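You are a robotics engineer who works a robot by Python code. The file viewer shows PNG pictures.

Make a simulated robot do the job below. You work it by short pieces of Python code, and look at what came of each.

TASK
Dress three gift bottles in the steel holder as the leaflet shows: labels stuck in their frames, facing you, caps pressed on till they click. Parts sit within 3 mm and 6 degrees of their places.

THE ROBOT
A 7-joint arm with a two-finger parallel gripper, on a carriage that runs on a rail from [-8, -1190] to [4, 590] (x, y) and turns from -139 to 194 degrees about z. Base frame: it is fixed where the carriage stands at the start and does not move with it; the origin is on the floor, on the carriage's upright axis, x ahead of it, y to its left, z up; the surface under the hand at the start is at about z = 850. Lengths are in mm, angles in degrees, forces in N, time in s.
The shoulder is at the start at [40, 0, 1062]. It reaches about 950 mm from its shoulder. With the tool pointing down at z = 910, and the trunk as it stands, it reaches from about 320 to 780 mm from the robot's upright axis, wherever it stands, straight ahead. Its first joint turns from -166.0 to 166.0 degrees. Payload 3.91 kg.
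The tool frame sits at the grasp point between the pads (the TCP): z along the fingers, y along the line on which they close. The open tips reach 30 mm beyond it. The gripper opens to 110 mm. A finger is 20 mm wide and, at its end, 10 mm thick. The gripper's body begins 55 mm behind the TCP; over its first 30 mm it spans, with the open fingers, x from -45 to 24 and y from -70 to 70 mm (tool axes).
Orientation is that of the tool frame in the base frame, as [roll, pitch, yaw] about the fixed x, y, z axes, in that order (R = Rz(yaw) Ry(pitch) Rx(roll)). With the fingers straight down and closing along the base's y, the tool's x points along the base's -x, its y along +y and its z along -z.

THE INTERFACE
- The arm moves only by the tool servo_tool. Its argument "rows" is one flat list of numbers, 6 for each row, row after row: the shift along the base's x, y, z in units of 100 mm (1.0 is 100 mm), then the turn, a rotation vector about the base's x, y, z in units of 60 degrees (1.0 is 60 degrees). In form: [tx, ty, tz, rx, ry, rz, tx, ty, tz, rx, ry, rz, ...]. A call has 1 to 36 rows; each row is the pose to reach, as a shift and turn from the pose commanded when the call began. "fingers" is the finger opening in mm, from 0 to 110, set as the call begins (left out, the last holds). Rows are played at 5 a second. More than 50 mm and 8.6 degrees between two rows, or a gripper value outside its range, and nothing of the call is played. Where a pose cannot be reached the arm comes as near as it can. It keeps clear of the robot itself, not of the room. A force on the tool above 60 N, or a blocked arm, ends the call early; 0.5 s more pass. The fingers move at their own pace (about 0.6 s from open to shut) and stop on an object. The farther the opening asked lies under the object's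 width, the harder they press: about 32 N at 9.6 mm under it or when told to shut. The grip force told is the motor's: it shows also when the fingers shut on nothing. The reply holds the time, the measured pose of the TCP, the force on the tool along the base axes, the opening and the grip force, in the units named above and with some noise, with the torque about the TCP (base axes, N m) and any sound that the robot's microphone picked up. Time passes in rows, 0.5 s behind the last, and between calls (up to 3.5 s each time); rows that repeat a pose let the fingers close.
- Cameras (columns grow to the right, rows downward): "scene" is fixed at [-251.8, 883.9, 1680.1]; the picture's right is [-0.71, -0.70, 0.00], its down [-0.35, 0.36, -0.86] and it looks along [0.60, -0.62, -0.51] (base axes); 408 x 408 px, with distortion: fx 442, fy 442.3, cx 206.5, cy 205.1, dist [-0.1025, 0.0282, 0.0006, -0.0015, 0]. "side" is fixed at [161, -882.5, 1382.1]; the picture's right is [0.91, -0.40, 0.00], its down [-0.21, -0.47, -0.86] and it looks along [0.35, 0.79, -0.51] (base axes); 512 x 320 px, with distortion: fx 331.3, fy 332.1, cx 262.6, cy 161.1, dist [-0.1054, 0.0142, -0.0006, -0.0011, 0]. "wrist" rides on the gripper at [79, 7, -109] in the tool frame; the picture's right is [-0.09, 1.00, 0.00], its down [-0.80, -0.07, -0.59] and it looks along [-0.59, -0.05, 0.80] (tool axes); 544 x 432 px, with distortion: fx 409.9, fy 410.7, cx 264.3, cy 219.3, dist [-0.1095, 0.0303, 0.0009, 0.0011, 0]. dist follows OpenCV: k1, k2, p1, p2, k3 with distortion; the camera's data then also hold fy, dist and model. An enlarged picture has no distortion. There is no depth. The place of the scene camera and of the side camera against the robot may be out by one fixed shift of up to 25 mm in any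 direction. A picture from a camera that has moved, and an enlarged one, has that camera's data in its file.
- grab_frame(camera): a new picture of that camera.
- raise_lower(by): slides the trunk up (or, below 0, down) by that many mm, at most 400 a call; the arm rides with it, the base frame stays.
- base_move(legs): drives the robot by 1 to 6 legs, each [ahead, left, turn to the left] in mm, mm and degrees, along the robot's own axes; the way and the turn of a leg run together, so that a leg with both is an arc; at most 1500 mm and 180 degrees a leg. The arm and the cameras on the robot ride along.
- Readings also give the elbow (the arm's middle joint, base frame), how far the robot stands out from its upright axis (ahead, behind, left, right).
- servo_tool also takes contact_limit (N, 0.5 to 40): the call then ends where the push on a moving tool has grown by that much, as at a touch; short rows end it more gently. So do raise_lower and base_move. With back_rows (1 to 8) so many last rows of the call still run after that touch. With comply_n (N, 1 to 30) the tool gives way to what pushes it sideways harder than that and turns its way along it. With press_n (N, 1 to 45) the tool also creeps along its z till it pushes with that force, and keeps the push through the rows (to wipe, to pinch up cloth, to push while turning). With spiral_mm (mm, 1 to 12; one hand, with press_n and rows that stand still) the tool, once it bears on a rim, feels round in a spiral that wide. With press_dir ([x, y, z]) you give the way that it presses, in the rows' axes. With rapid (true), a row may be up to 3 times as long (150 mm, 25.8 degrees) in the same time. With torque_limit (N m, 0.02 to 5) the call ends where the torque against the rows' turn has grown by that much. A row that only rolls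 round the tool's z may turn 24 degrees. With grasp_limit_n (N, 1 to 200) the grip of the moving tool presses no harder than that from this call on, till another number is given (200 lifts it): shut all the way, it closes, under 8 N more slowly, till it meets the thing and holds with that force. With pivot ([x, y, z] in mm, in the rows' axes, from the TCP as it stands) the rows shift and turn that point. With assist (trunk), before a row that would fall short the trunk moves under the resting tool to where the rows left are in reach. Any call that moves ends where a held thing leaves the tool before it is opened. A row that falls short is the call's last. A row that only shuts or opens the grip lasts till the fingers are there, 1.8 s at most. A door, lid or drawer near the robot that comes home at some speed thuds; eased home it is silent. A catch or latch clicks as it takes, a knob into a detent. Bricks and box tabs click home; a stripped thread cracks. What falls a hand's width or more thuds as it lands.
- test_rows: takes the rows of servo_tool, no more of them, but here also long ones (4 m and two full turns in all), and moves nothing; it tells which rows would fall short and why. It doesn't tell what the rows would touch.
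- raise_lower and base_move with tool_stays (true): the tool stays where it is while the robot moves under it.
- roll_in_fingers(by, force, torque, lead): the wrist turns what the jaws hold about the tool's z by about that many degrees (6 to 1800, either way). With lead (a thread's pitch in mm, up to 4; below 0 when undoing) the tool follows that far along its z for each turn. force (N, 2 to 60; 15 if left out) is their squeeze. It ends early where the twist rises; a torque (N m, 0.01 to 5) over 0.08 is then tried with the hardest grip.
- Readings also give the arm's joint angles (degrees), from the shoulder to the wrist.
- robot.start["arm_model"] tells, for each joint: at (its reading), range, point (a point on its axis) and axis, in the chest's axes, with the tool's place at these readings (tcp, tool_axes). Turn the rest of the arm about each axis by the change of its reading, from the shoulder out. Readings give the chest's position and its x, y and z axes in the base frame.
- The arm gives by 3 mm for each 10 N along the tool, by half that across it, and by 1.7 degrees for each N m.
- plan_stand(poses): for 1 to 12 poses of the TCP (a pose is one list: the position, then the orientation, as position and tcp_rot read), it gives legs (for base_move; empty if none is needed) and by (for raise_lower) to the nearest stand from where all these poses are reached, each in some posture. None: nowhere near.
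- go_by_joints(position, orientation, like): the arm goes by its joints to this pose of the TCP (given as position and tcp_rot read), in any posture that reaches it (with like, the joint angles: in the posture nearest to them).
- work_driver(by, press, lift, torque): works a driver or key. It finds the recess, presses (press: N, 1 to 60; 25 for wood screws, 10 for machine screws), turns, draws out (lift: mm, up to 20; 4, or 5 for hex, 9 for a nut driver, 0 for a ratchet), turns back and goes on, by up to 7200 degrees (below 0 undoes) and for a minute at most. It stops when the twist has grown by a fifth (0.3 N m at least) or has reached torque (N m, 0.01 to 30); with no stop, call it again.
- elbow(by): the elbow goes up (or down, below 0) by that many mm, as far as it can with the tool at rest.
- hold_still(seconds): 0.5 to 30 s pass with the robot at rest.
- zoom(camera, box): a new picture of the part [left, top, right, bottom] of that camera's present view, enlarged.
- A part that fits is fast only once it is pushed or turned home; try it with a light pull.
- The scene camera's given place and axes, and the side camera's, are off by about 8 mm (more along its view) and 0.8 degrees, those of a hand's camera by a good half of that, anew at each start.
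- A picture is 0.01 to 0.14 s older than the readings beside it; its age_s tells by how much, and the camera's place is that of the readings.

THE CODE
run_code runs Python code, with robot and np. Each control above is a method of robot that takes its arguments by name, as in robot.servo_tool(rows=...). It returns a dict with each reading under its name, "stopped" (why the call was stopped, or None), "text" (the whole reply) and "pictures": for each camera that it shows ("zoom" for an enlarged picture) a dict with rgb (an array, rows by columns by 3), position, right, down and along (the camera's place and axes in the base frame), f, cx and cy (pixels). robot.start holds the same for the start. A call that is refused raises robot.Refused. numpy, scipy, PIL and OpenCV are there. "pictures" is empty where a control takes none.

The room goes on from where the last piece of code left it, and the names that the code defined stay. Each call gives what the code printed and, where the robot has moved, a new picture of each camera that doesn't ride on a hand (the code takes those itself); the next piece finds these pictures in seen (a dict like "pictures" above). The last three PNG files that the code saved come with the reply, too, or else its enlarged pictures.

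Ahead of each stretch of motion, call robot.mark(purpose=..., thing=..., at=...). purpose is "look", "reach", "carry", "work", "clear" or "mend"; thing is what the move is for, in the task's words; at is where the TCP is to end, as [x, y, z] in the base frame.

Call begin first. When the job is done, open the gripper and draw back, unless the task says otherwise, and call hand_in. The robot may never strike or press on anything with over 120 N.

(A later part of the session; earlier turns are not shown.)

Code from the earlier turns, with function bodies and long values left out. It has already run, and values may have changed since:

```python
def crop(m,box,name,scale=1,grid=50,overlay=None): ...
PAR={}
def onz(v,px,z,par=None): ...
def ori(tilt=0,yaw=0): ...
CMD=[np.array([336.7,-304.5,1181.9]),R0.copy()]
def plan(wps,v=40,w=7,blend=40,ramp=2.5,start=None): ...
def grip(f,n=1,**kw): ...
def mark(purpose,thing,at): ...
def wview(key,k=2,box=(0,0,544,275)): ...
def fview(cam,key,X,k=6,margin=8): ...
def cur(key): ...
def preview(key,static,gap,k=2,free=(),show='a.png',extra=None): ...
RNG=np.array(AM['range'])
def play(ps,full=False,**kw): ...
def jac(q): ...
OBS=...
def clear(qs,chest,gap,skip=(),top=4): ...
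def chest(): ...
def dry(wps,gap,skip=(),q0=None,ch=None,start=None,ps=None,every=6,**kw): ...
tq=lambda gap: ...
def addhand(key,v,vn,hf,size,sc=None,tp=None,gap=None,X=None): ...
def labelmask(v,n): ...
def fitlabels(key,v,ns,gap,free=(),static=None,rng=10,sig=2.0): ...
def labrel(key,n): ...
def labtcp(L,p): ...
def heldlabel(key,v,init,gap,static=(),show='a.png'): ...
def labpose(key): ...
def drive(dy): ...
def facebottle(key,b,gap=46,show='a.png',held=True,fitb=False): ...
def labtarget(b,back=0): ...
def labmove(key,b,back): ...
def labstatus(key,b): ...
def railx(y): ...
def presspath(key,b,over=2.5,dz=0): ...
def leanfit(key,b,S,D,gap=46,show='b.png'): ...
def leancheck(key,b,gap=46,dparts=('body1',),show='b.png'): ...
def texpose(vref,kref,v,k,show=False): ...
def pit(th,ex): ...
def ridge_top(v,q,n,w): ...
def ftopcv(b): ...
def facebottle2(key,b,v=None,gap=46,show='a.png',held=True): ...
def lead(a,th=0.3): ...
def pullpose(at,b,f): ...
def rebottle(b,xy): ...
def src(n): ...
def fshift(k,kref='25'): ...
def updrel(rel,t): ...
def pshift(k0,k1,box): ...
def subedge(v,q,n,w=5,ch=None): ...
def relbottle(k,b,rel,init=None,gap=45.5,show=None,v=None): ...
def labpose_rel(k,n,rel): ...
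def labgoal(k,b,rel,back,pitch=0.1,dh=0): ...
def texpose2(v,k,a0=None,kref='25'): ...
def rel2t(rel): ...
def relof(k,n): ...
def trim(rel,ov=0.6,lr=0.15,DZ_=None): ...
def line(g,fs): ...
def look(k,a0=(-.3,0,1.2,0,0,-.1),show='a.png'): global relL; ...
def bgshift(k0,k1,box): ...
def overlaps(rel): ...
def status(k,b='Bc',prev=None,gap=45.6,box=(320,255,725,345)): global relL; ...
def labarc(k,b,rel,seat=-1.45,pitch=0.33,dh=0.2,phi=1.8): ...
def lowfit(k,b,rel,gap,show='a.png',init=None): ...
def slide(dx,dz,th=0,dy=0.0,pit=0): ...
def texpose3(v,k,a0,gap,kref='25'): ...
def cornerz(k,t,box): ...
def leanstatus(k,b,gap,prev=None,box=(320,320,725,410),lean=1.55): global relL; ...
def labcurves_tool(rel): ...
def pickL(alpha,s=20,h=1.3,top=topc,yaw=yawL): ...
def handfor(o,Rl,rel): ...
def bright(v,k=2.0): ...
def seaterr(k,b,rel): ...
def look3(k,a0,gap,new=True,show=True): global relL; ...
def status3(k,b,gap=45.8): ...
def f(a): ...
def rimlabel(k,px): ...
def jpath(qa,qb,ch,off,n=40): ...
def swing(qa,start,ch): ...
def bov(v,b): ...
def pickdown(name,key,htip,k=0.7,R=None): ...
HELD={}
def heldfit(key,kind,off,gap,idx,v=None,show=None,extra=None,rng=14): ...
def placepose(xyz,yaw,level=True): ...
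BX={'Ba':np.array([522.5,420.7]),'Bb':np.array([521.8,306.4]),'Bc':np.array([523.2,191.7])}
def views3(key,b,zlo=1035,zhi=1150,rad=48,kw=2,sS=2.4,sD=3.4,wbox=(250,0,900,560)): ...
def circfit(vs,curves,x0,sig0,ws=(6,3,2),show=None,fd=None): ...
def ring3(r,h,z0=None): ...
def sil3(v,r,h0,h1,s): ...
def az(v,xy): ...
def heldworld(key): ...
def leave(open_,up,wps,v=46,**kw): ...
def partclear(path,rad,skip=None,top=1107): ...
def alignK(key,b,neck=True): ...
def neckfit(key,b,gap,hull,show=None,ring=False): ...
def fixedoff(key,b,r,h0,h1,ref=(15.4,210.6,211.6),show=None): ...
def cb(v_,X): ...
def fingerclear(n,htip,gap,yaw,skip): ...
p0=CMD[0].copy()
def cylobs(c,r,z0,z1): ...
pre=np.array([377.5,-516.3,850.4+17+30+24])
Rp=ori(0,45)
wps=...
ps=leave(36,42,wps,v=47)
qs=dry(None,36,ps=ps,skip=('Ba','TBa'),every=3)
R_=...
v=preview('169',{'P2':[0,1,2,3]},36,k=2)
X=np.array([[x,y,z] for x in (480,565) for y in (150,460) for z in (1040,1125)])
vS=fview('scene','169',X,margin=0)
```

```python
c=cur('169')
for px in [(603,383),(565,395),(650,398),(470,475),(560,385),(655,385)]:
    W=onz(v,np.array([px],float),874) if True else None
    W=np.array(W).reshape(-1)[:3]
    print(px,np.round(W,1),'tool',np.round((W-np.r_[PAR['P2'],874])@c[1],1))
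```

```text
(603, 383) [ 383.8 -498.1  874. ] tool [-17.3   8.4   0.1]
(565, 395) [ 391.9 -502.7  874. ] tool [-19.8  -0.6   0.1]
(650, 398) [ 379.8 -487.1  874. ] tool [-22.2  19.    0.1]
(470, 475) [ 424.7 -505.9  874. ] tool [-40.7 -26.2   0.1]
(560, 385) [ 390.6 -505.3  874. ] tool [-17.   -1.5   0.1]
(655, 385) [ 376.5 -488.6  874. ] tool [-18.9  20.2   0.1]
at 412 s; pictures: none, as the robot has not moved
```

```python
g_=pickdown('P2','169',17.0,k=0.55); print(g_[0], g_[0]-CMD[0])
mark('reach','second white pourer',g_[0])
r=play(line(g_,[0.3,0.68,0.92,1.0]))
v=preview('170',{'P2':[0,1,2,3]},36,k=2,show=None)
c=cur('170'); o_=(np.r_[PAR['P2'],850.4]-c[0])@c[1]; print('part in tool',o_)
if abs(o_[1])<1.6 and abs(o_[0])<3 and 45.6<o_[2]<48.6:
    r=grip(21.3,2)
    OBS.pop('P2',None)
    v=wview('171',2)
    heldfit('171','P',[o_[0],0,o_[2]],24.3,[0,1,2,3],v=v,show='a.png',rng=6)
    tgt=placepose([BX['Bb'][0],BX['Bb'][1],1110.0],18); p0=CMD[0].copy(); R_=CMD[1].copy()
    wps=[(p0+[-2.5,-2.5,55],R_,22),(np.array([405,-290,1110.]),ori(0,36),120),(np.array([450,180,1190.]),ori(0,21),90),(tgt[0]+[0,0,27],tgt[1],18),tgt]
    ps=plan(wps,v=47,w=8,ramp=3)
    qs=dry(None,25,ps=ps,every=3)
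    path=[p+R@HELD['o'] for p,R in ps]
    for p in path: print(np.round(p,1))
    print(partclear(np.array(path),12.5), partclear(np.array(path[:-3]),12.5))
```

```text
[ 377.74 -516.49  898.03] [  0.24  -0.19 -23.37]
t 413.4 pos [ 376.  -516.8  897. ] err [-1.74 -0.31 -1.03] [ 0.28 -0.14  0.1 ] F [0.5, -0.7, 0.3] M [0.01, -0.03, 0.0] gap 36.0 grip 0.0 q [39, 52, -31, 79, 29, 57, -121] stop None
   extra {"joints allow a turn about the tool's z of": [310.0, -100.0]}
shift [0. 5.] vis-read [ 0.31 -0.59  0.03] vis-cmd [-1.43 -0.9  -1.  ]
part in tool [-1.45 -0.15 46.63]
t 415.0 pos [ 376.1 -516.7  897. ] err [-1.64 -0.21 -1.03] [ 0.28 -0.14  0.1 ] F [0.6, 0.0, 0.4] M [-0.01, 0.0, 0.01] gap 24.0 grip 8.2 q [39, 52, -31, 79, 29, 57, -120] stop None
   extra {'mean force': [-0.11, 0.04, 0.08], "joints allow a turn about the tool's z of": [310.0, -100.0]}
Ph171 in tool [-1.45 -0.08 46.98] tilt in tool (deg) [-0.15  0.07] world [ 378.33 -515.59  850.23    0.08   -0.03]
rows 24 maxerr 0.0 max dq [ 6.  6.  3.  8.  3.  2. 10.] margin 31.2
    [  39   51  -31   79   28   58 -120] [ 277 -210 1274]
    [  31   40  -35   85   25   62 -114] [ 260 -155 1332]
    [ 14  25 -40  98  17  64 -98] [ 214  -66 1396]
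    [ -5  10 -41 106   7  67 -73] [ 138  -14 1431]
    [-19   1 -34 110   1  69 -44] [  85   -4 1442]
    [-29   1 -24 106   0  73 -20] [  84   10 1442]
    [-38   9 -17  94   3  77   0] [ 122   52 1432]
    [-41  26 -14  71   6  84   9] [ 196  125 1389]
    [-41  27 -14  73   6  81  10] [ 203  133 1383]
  clear [('TBb', (6, 23, 'hand')), ('trayF', (11, 0, 'hand')), ('bench', (21, 0, 'hand')), ('Bb', (21, 23, 'hand'))]
[ 378.5 -515.9  858.7]
[ 377.4 -516.9  881.7]
[ 378.2 -503.4  915.9]
[ 383.2 -465.7  941.9]
[ 388.1 -427.9  967.8]
[ 393.  -390.2  993.7]
[ 397.9 -351.5 1018.3]
[ 402.8 -310.9 1039.5]
[ 407.6 -268.7 1057.2]
[ 412.2 -225.1 1071.2]
[ 416.7 -180.4 1081.4]
[ 421.  -135.2 1089.2]
[ 425.4  -90.  1096.9]
[ 429.7  -44.8 1104.6]
[ 434.1    0.4 1112.3]
[ 438.4   45.6 1120. ]
[ 442.8   90.8 1127.7]
[ 449.   135.9 1134.5]
[ 460.   180.4 1139. ]
[ 476.4  223.3 1140.5]
[ 498.2  263.9 1139. ]
[ 516.9  297.3 1136.4]
[ 522.   306.3 1117.7]
[ 522.   306.3 1110. ]
{'Ba': 75.4, 'Bb': 3.0, 'Bc': 39.5} {'Ba': 128.2, 'Bb': 35.4, 'Bc': 39.5}
at 415 s; pictures: scene, side, a.png
```

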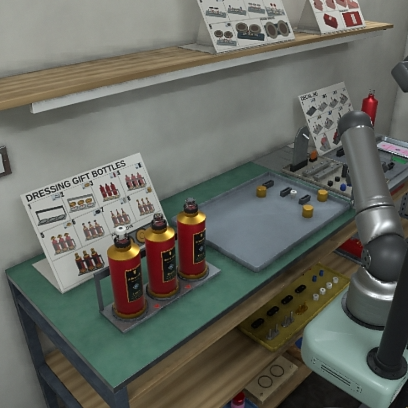

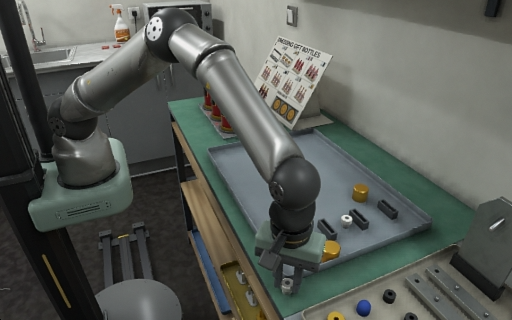

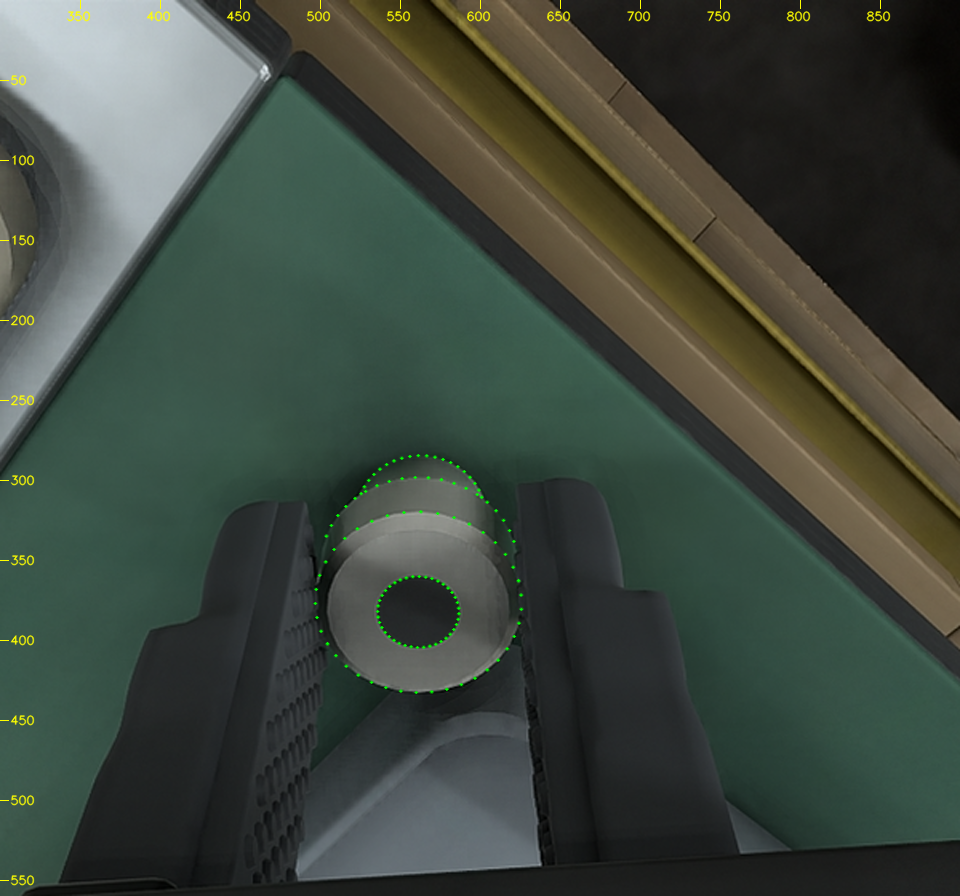

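```python
wps=[(p0+[-5,-5,55],R_,22),(np.array([405,-290,1110.]),ori(0,36),120),(np.array([450,180,1190.]),ori(0,21),90),(tgt[0]+[0,0,27],tgt[1],18),tgt]
ps=plan(wps,v=47,w=8,ramp=3)
ps[0]=(ps[0][0]+[-1,-1,0],ps[0][1])
mark('carry','second white pourer into the middle bottle',tgt[0]-[0,0,19.5])
r=play(ps)
v,vS,vD=views3('172','Bb',zlo=1060,zhi=1150,rad=32,sS=3.2,sD=4.4)
heldfit('172','P',HELD['o'],24.3,[0,1,2,3],v=v,rng=6)
print(neckfit('172','Bb',24.3,(12.6,0,26.5),show='c.png',ring=True))
```

```text
t 420.3 pos [ 518.1  306.  1155.1] err [-2.4   0.16 -1.88] [-0.11 -0.2   0.1 ] F [-0.5, 0.2, 0.2] M [0.03, 0.01, 0.02] gap 24.0 grip 7.9 q [-41, 27, -14, 73, 6, 80, 10] stop None
   extra {"joints allow a turn about the tool's z of": [190.0, -200.0]}
Ph172 in tool [-1.57 -0.08 47.1 ] tilt in tool (deg) [-0.17  0.04] world [ 521.23  306.13 1109.     -0.1    -0.15]
held [ 521.23  306.13 1109.  ] collar [522.18 306.72   0.45] 0.1 ring [521.97 306.59] 0.14 held-collar [-0.95 -0.59] held-ring [-0.74 -0.46]
(array([ 521.23,  306.13, 1109.  ]), array([522.18, 306.72,   0.45]), array([521.97, 306.59]))
at 420 s; pictures: scene, side, b.png, a.png, c.png
```

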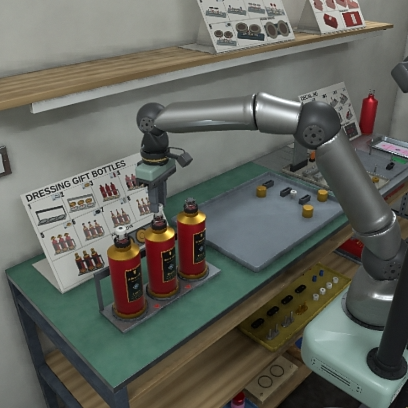

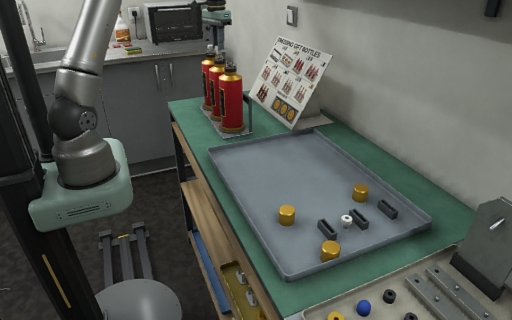

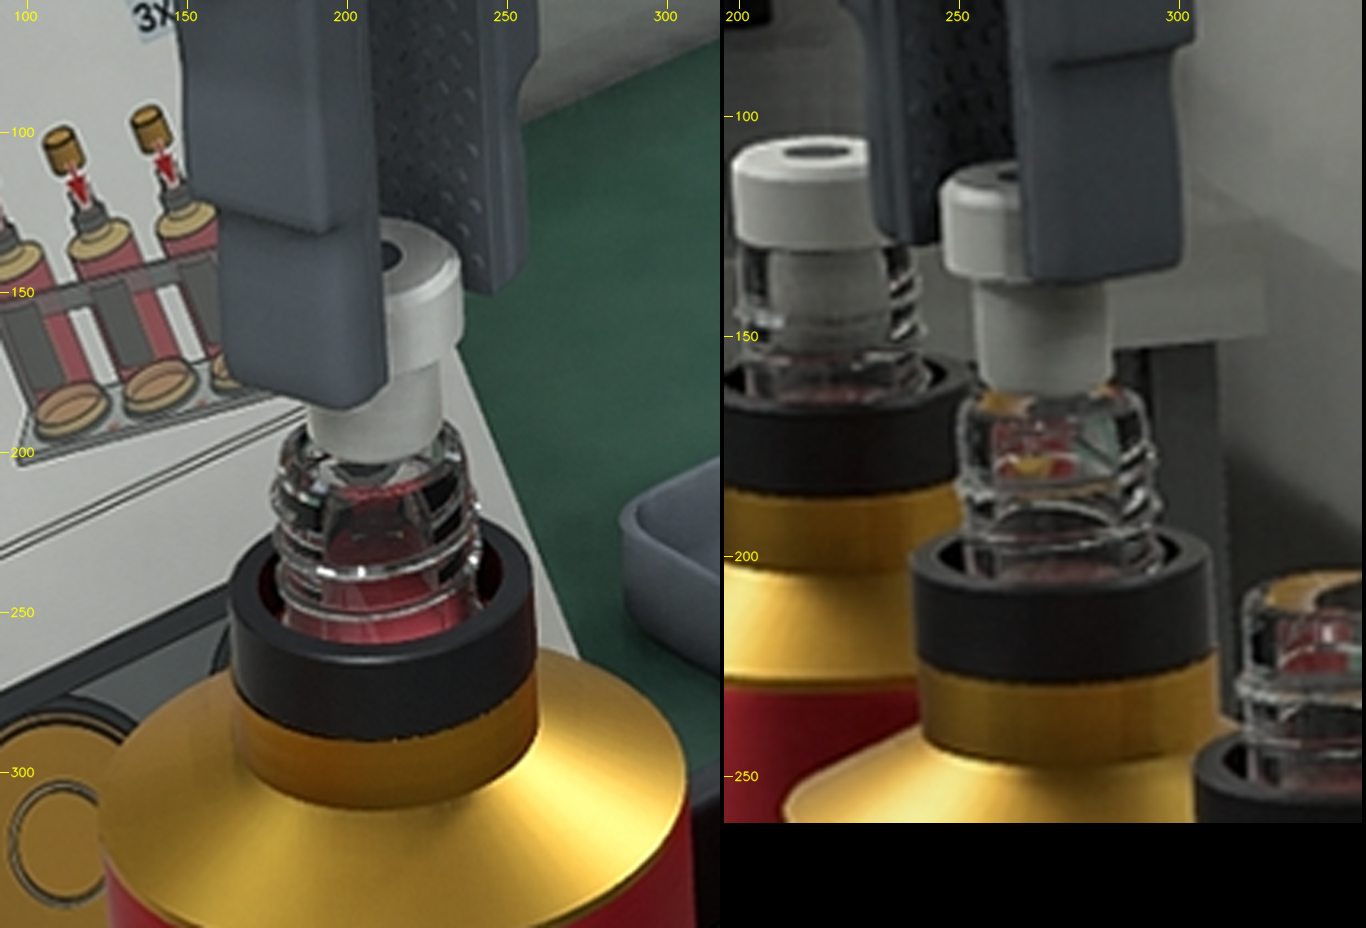

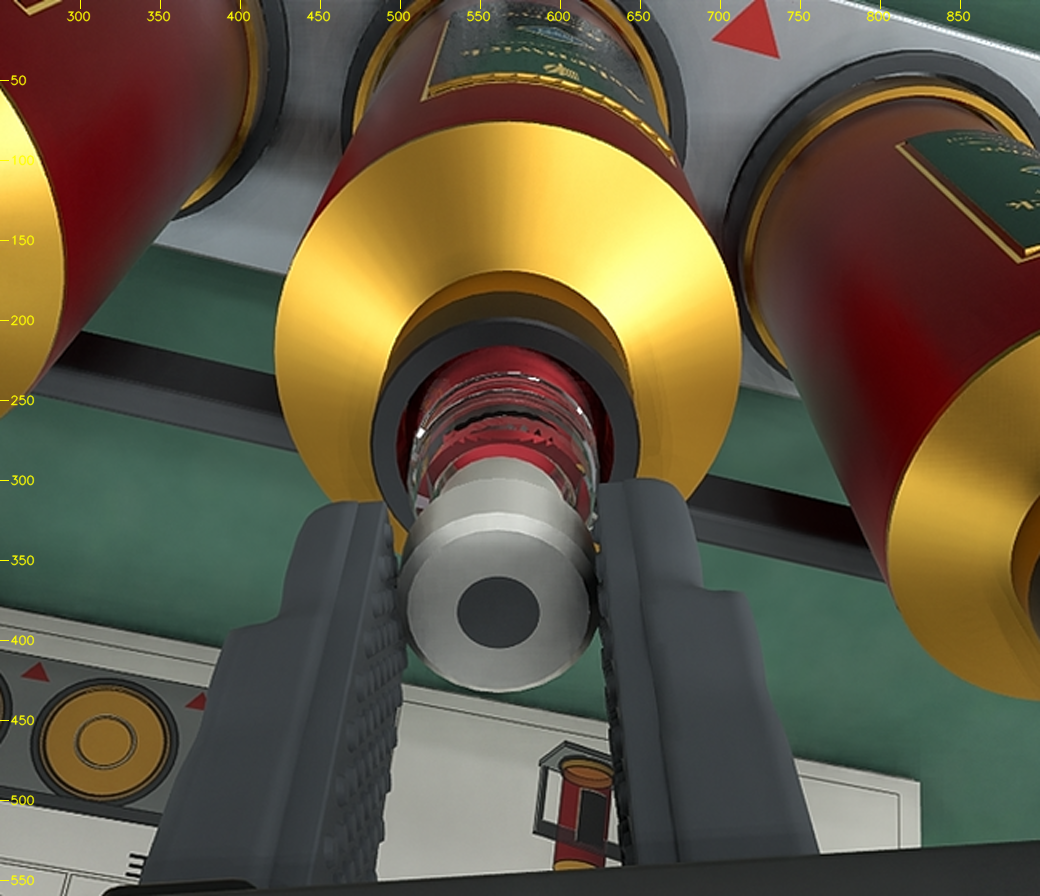

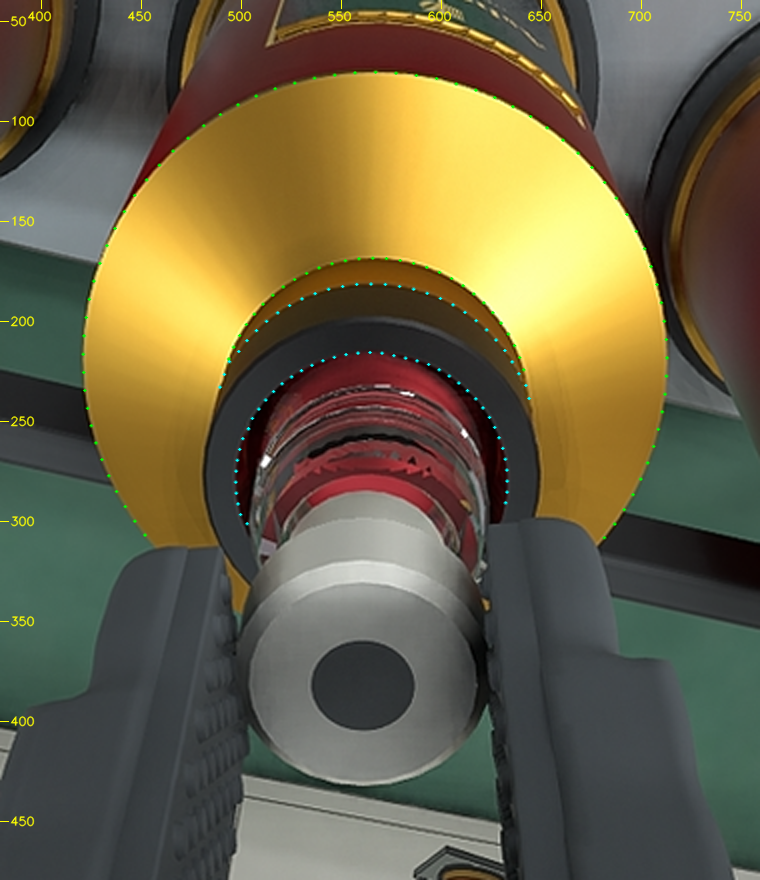

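```python
p0=CMD[0].copy(); R_=CMD[1].copy(); d=np.array([0.4,0.3])
r=play([(p0+np.r_[d,-z],R_) for z in (1.0,3.0,6.5,10.5,14.5,17.6,19.3)],contact_limit=3.0)
v,vS,vD=views3('173','Bb',zlo=1060,zhi=1150,rad=32,sS=3.2,sD=4.4)
print(neckfit('173','Bb',24.3,(12.6,0,26.5),ring=True))
```

```text
t 422.5 pos [ 520.6  306.  1138.5] err [0. 0. 0.] [0. 0. 0.] F [0.1, 0.4, 0.3] M [0.02, 0.04, -0.01] gap 24.0 grip 7.2 q [-41, 28, -14, 75, 7, 78, 10] stop stopped in row 7: the force on the tool changed by as much as was asked; the commanded pose now lies on the row's line, as far along as the tool got
   extra {"joints allow a turn about the tool's z of": [190.0, -200.0], 'stopped in row 7': "the force on the tool changed by as much as was asked; the commanded pose now lies on the row's line, as far along as the tool got"}
held [ 522.61  306.39 1091.23] collar [522.04 305.97   0.65] 0.11 ring [521.83 305.8 ] 0.21 held-collar [0.57 0.42] held-ring [0.78 0.58]
(array([ 522.61,  306.39, 1091.23]), array([522.04, 305.97,   0.65]), array([521.83, 305.8 ]))
at 422 s; pictures: scene, side, b.png, a.png
```

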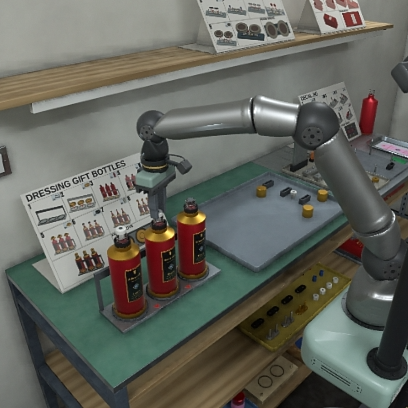

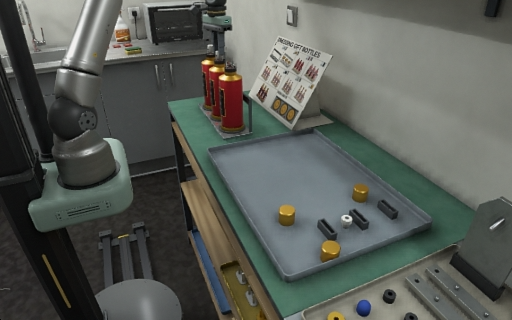

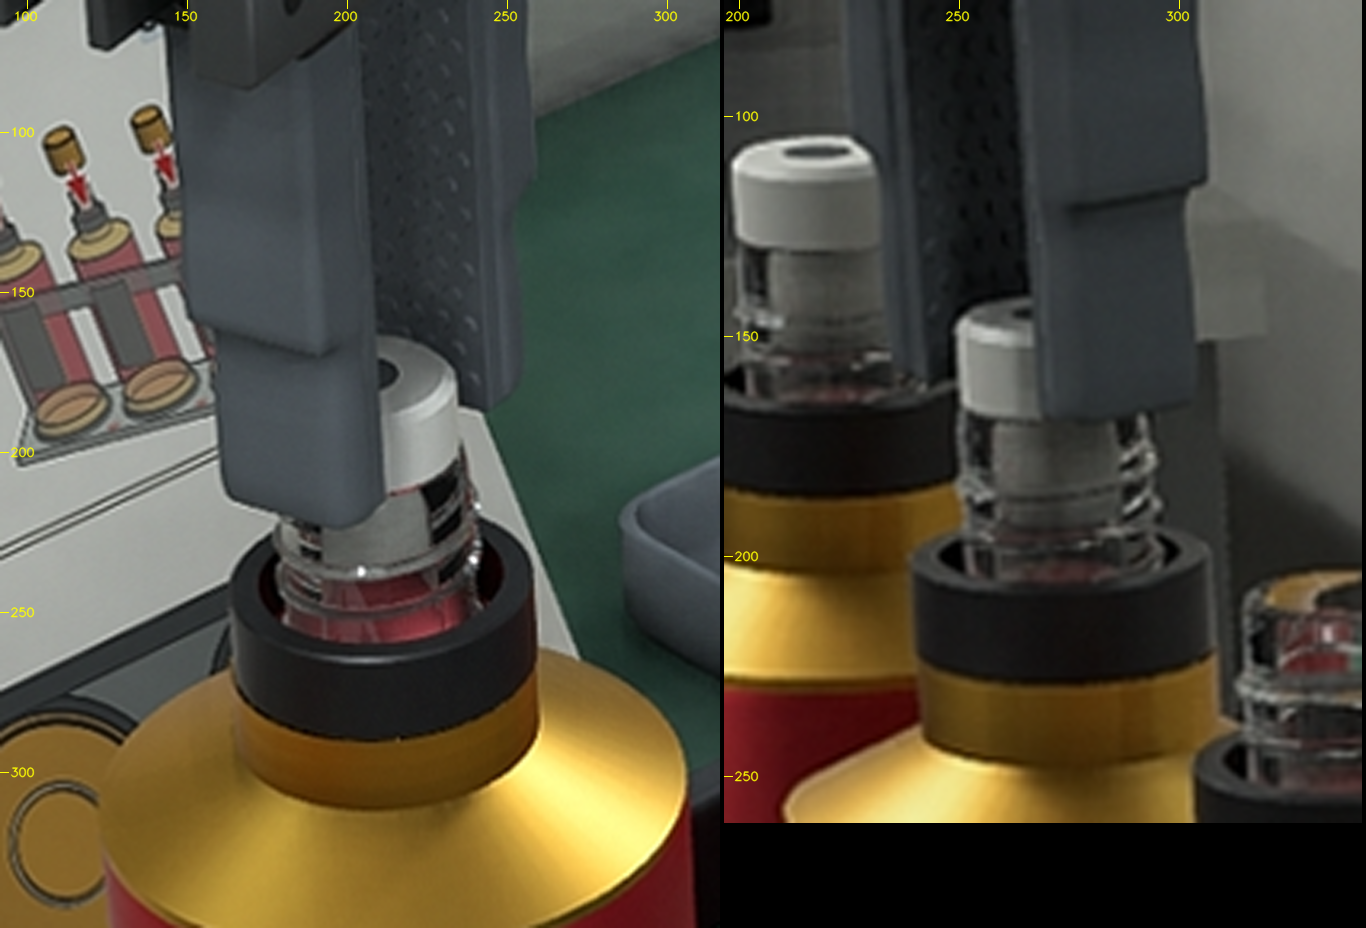

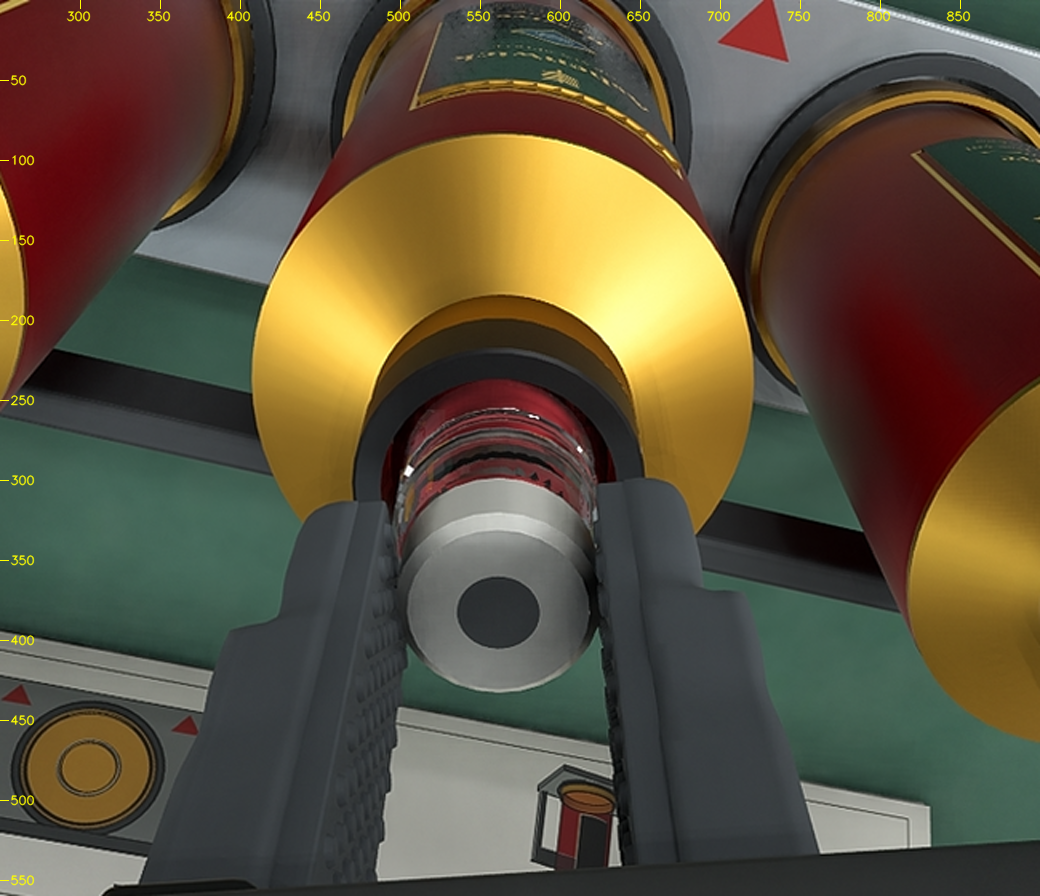

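```python
pre=np.array([587.2,-413.5,854.3+17+30+24]); Rp=ori(0,0)
wps=[(np.array([535,60,1188.]),ori(0,12),100),(np.array([583,-375,1070.]),ori(0,1),80),(pre+[0,0,50],Rp,25),(pre,Rp)]
ps=leave(36,46,wps,v=47)
qs=dry(None,36,ps=ps,skip=('Bb','TBb'),every=3)
for p,R_ in ps: print(np.round(p,1))
print(clear(qs[3:],chest(),36,top=6))
qs2=dry([(pre-[0,0,24],Rp)],36,q0=qs[-1],start=(pre,Rp),skip=('P3','bench'))
```

```text
rows 23 maxerr 0.0 max dq [5. 5. 2. 7. 2. 4. 5.] margin 31.4
    [-41  28 -14  75   6  78  10] [ 203  134 1381]
    [-39  25 -15  72   6  84   8] [ 196  118 1391]
    [-30  18 -19  83   6  81  -3] [ 176   67 1413]
    [-18  17 -24  86   7  78 -17] [ 183   34 1414]
    [ -5  24 -28  84  11  75 -31] [ 225    2 1396]
    [ 10  35 -29  72  17  77 -41] [ 281  -57 1353]
    [ 23  51 -27  55  21  79 -46] [ 324 -138 1276]
    [ 26  59 -26  55  23  70 -48] [ 343 -162 1228]
    [ 26  60 -26  55  24  69 -48] [ 344 -163 1225]
  clear [('P3', (17, 22, 'hand')), ('stand2', (27, 22, 'hand')), ('TBc', (34, 4, 'hand')), ('stand1', (40, 22, 'hand'))]
[ 520.6  306.  1138.5]
[ 520.6  306.  1146.2]
[ 520.6  306.  1169.5]
[ 522.3  277.2 1184.9]
[ 525.   230.9 1185.6]
[ 527.7  184.5 1186.2]
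[ 530.5  138.2 1186.6]
[ 533.7   91.9 1184.3]
[ 537.5   45.9 1179.1]
[ 541.8    0.4 1170.8]
[ 546.5  -44.4 1159.7]
[ 551.4  -88.9 1147.6]
[ 556.4 -133.5 1135.5]
[ 561.3 -178.1 1123.4]
[ 566.2 -222.6 1111.3]
[ 571.1 -267.2 1099.2]
[ 576.  -311.7 1086.8]
[ 580.6 -353.7 1067.9]
[ 584.3 -387.1 1036.4]
[ 586.4 -405.8  994. ]
[ 587.2 -413.4  956.3]
[ 587.2 -413.5  933. ]
[ 587.2 -413.5  925.3]
[('P3', (17, 19, 'hand')), ('stand2', (27, 19, 'hand')), ('TBb', (34, 0, 'hand')), ('TBc', (34, 1, 'hand')), ('stand1', (40, 19, 'hand')), ('bench', (41, 19, 'hand'))]
rows 3 maxerr 0.0 max dq [0. 1. 0. 0. 0. 1. 0.] margin 46.1
    [ 26  60 -26  56  24  69 -48] [ 345 -163 1223]
    [ 26  61 -25  56  24  67 -49] [ 348 -165 1215]
  clear [('stand2', (17, 2, 'hand')), ('stand1', (34, 1, 'hand')), ('C2', (69, 2, 'hand')), ('C3', (81, 2, 'hand'))]
at 422 s; pictures: none, as the robot has not moved
```

```python
mark('reach','third white pourer',pre)
r=play(ps,fingers=36.0)
v=preview('174',{'P3':[0,1,2,3]},36,k=2)
X=np.array([[x,y,z] for x in (480,565) for y in (150,460) for z in (1040,1125)])
vS=fview('scene','174',X,margin=0)
crop(vS,cb(vS,X),'b.png',1.6,50)
```

```text
t 427.8 pos [ 587.3 -413.   924.3] err [ 0.1  0.5 -1. ] [0.  0.  0.1] F [0.0, -0.2, 0.4] M [0.01, 0.0, 0.01] gap 36.0 grip 0.0 q [27, 60, -24, 55, 22, 69, -48] stop None
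   extra {"joints allow a turn about the tool's z of": [230.0, -140.0]}
shift [-1. -2.] vis-read [ 0.55 -0.16  0.53] vis-cmd [ 0.65  0.34 -0.47]
at 428 s; pictures: scene, side, a.png, b.png
```

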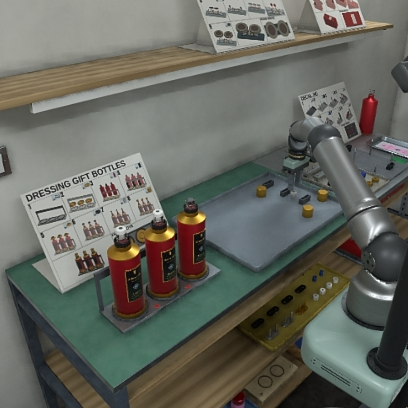

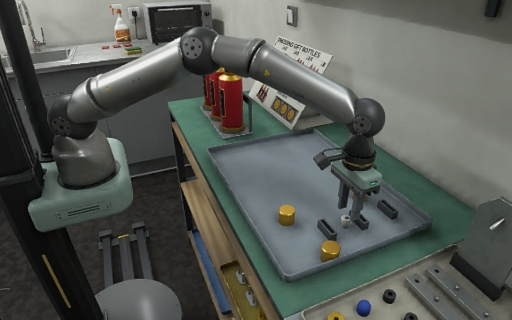

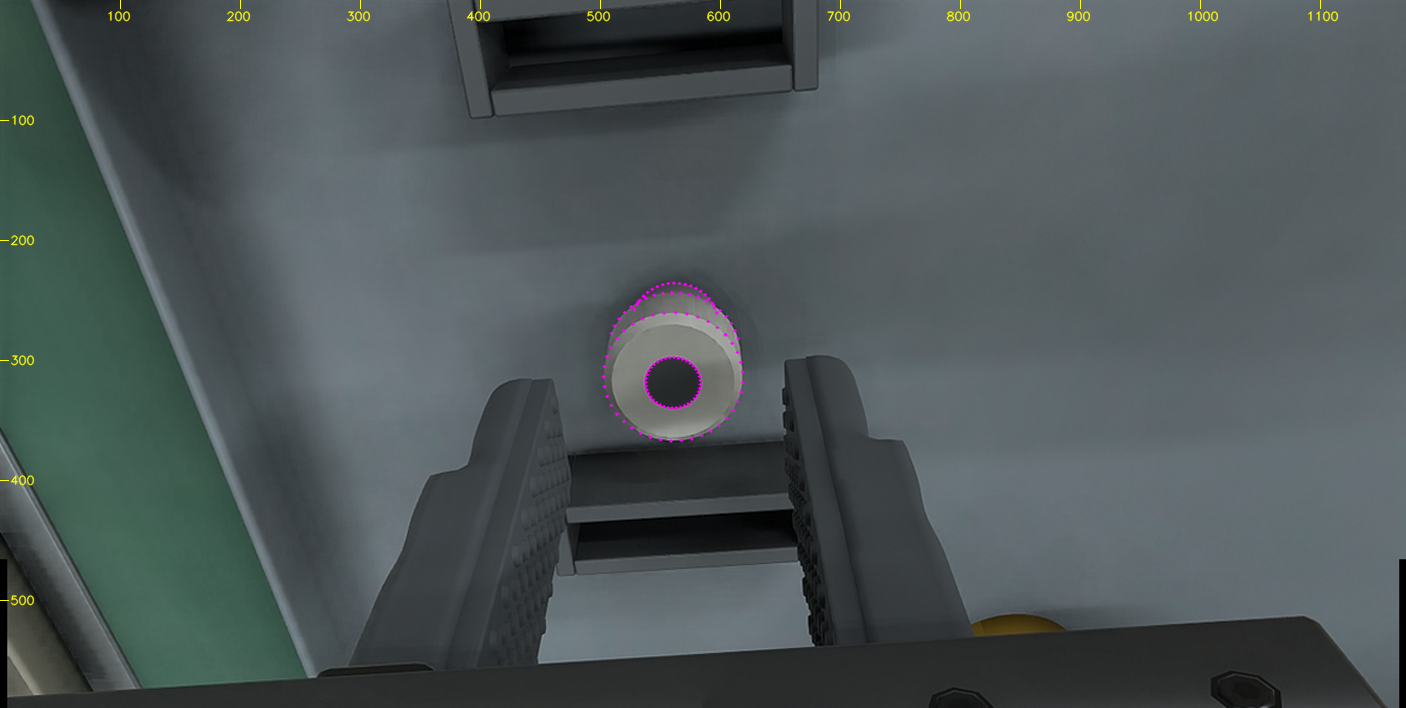

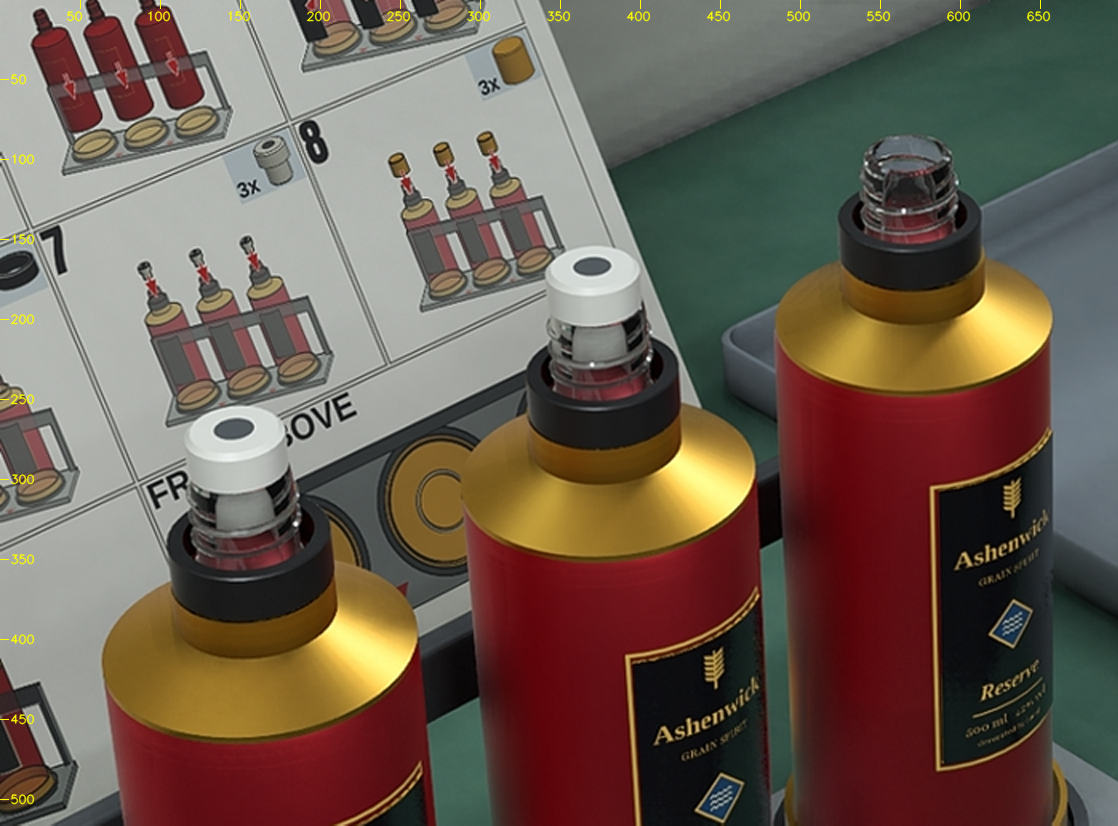

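```python
g_=pickdown('P3','174',17.1,k=0.55); print(g_[0], g_[0]-CMD[0])
mark('reach','third white pourer',g_[0])
r=play(line(g_,[0.3,0.68,0.92,1.0]))
v=preview('175',{'P3':[0,1,2,3]},36,k=2,show=None)
c=cur('175'); o_=(np.r_[PAR['P3'],854.3]-c[0])@c[1]; print('part in tool',o_)
if abs(o_[1])<1.6 and abs(o_[0])<3 and 45.6<o_[2]<48.6:
    r=grip(21.3,2)
    OBS.pop('P3',None)
    v=wview('176',2)
    heldfit('176','P',[o_[0],0,o_[2]],24.3,[0,1,2,3],v=v,show='a.png',rng=6)
    tgt=placepose([BX['Bc'][0]+0.2,BX['Bc'][1],1110.2],14); p0=CMD[0].copy(); R_=CMD[1].copy()
    wps=[(p0+[0,0,55],R_,25),(np.array([562,-200,1120.]),ori(0,4),120),(np.array([535,80,1192.]),ori(0,12),70),(tgt[0]+[0,0,27],tgt[1],18),tgt]
    ps=plan(wps,v=47,w=8,ramp=3)
    qs=dry(None,25,ps=ps,every=3)
    path=[p+R@HELD['o'] for p,R in ps]
    for p in path: print(np.round(p,1))
    print(partclear(np.array(path),12.5), partclear(np.array(path[:-3]),12.5))
```

```text
[ 586.81 -413.67  901.68] [ -0.39  -0.17 -23.62]
t 429.0 pos [ 587.4 -413.4  902. ] err [0.59 0.27 0.32] [-0.1 -0.   0.2] F [0.1, 0.0, -0.1] M [-0.03, 0.0, -0.01] gap 36.0 grip 0.2 q [27, 61, -24, 56, 23, 67, -48] stop None
   extra {"joints allow a turn about the tool's z of": [230.0, -140.0]}
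shift [-1. -1.] vis-read [ 0.24 -0.23 -0.5 ] vis-cmd [ 0.83  0.03 -0.18]
part in tool [ 0.46  0.23 47.2 ]
t 430.4 pos [ 587.4 -413.4  902.3] err [0.59 0.27 0.62] [0.  0.  0.2] F [0.2, -0.1, -0.1] M [-0.04, -0.02, 0.0] gap 24.0 grip 7.8 q [27, 61, -24, 56, 23, 67, -48] stop None
   extra {'mean force': [-0.09, 0.14, 0.14], "joints allow a turn about the tool's z of": [230.0, -140.0]}
Ph176 in tool [ 0.49 -0.08 47.27] tilt in tool (deg) [0.08 0.02] world [ 586.77 -413.79  854.52   -0.05   -0.07]
rows 19 maxerr 0.0 max dq [5. 6. 2. 7. 2. 3. 5.] margin 34.2
    [ 27  60 -24  56  22  67 -48] [ 345 -167 1220]
    [ 21  49 -25  64  20  71 -46] [ 324 -123 1286]
    [  9  34 -27  77  16  72 -39] [ 277  -50 1358]
    [ -5  23 -27  84  10  75 -28] [ 222    2 1398]
    [-18  17 -23  86   7  78 -15] [ 183   34 1415]
    [-30  17 -18  83   5  81  -1] [ 176   66 1414]
    [-34  20 -16  84   6  77   3] [ 182   83 1408]
    [-34  20 -16  84   6  77   3] [ 182   83 1408]
  clear [('TBc', (6, 18, 'hand')), ('stand2', (19, 0, 'hand')), ('Bc', (21, 18, 'hand')), ('bench', (25, 0, 'hand'))]
[ 586.3 -413.7  862.1]
[ 586.3 -413.7  885.3]
[ 584.6 -399.3  919.9]
[ 580.4 -363.   948.2]
[ 576.2 -326.3  976.2]
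[ 571.9 -289.7 1004.2]
[ 567.6 -251.7 1030.3]
[ 563.3 -211.8 1053.5]
[ 558.9 -170.2 1073.3]
[ 554.6 -127.2 1089.7]
[ 550.2  -83.  1102.8]
[ 545.9  -38.4 1114.3]
[ 541.6    6.3 1125.8]
[ 537.3   51.2 1135.8]
[ 532.8   97.  1141.1]
[ 528.2  143.  1140.5]
[ 524.4  181.2 1136.8]
[ 523.4  191.4 1117.9]
[ 523.4  191.4 1110.2]
{'Ba': 180.1, 'Bb': 76.7, 'Bc': 3.2} {'Ba': 235.3, 'Bb': 133.6, 'Bc': 36.7}
at 430 s; pictures: scene, side, a.png
```

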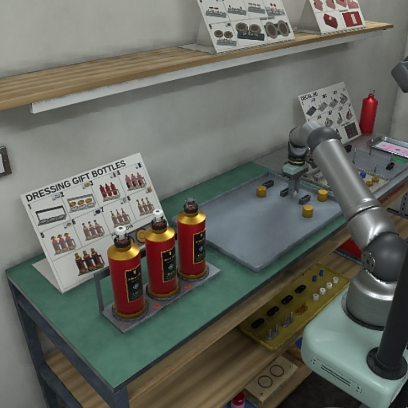

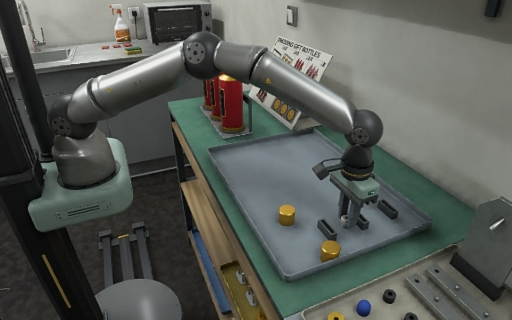

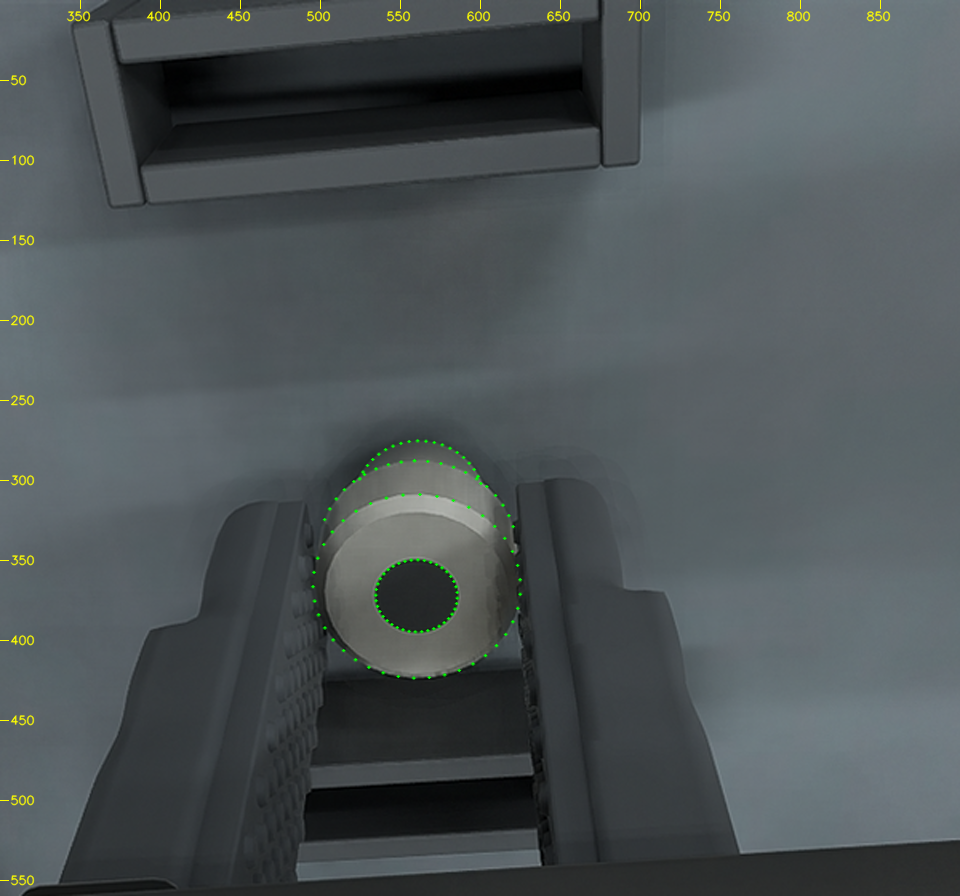

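```python
mark('carry','third white pourer into the near bottle',tgt[0]-[0,0,19.5])
r=play(ps)
v,vS,vD=views3('177','Bc',zlo=1060,zhi=1150,rad=32,sS=3.2,sD=4.2)
heldfit('177','P',HELD['o'],24.3,[0,1,2,3],v=v,rng=6)
print(neckfit('177','Bc',24.3,(12.6,0,26.5),show='c.png',ring=True))
```

```text
t 434.6 pos [ 523.8  192.2 1157.3] err [-0.13  0.61 -0.17] [-0.2   0.28 -0.2 ] F [-0.5, 0.9, 0.2] M [0.02, -0.03, 0.02] gap 24.0 grip 8.3 q [-33, 20, -16, 84, 6, 77, 3] stop None
   extra {"joints allow a turn about the tool's z of": [210.0, -180.0]}
Ph177 in tool [ 0.56 -0.07 47.21] tilt in tool (deg) [-0.03  0.02] world [ 523.18  191.36 1110.03   -0.22    0.39]
held [ 523.18  191.36 1110.03] collar [523.   191.62   0.61] 0.14 ring [524.02 191.54] 0.26 held-collar [ 0.18 -0.25] held-ring [-0.84 -0.18]
(array([ 523.18,  191.36, 1110.03]), array([523.  , 191.62,   0.61]), array([524.02, 191.54]))
at 435 s; pictures: scene, side, b.png, a.png, c.png
```

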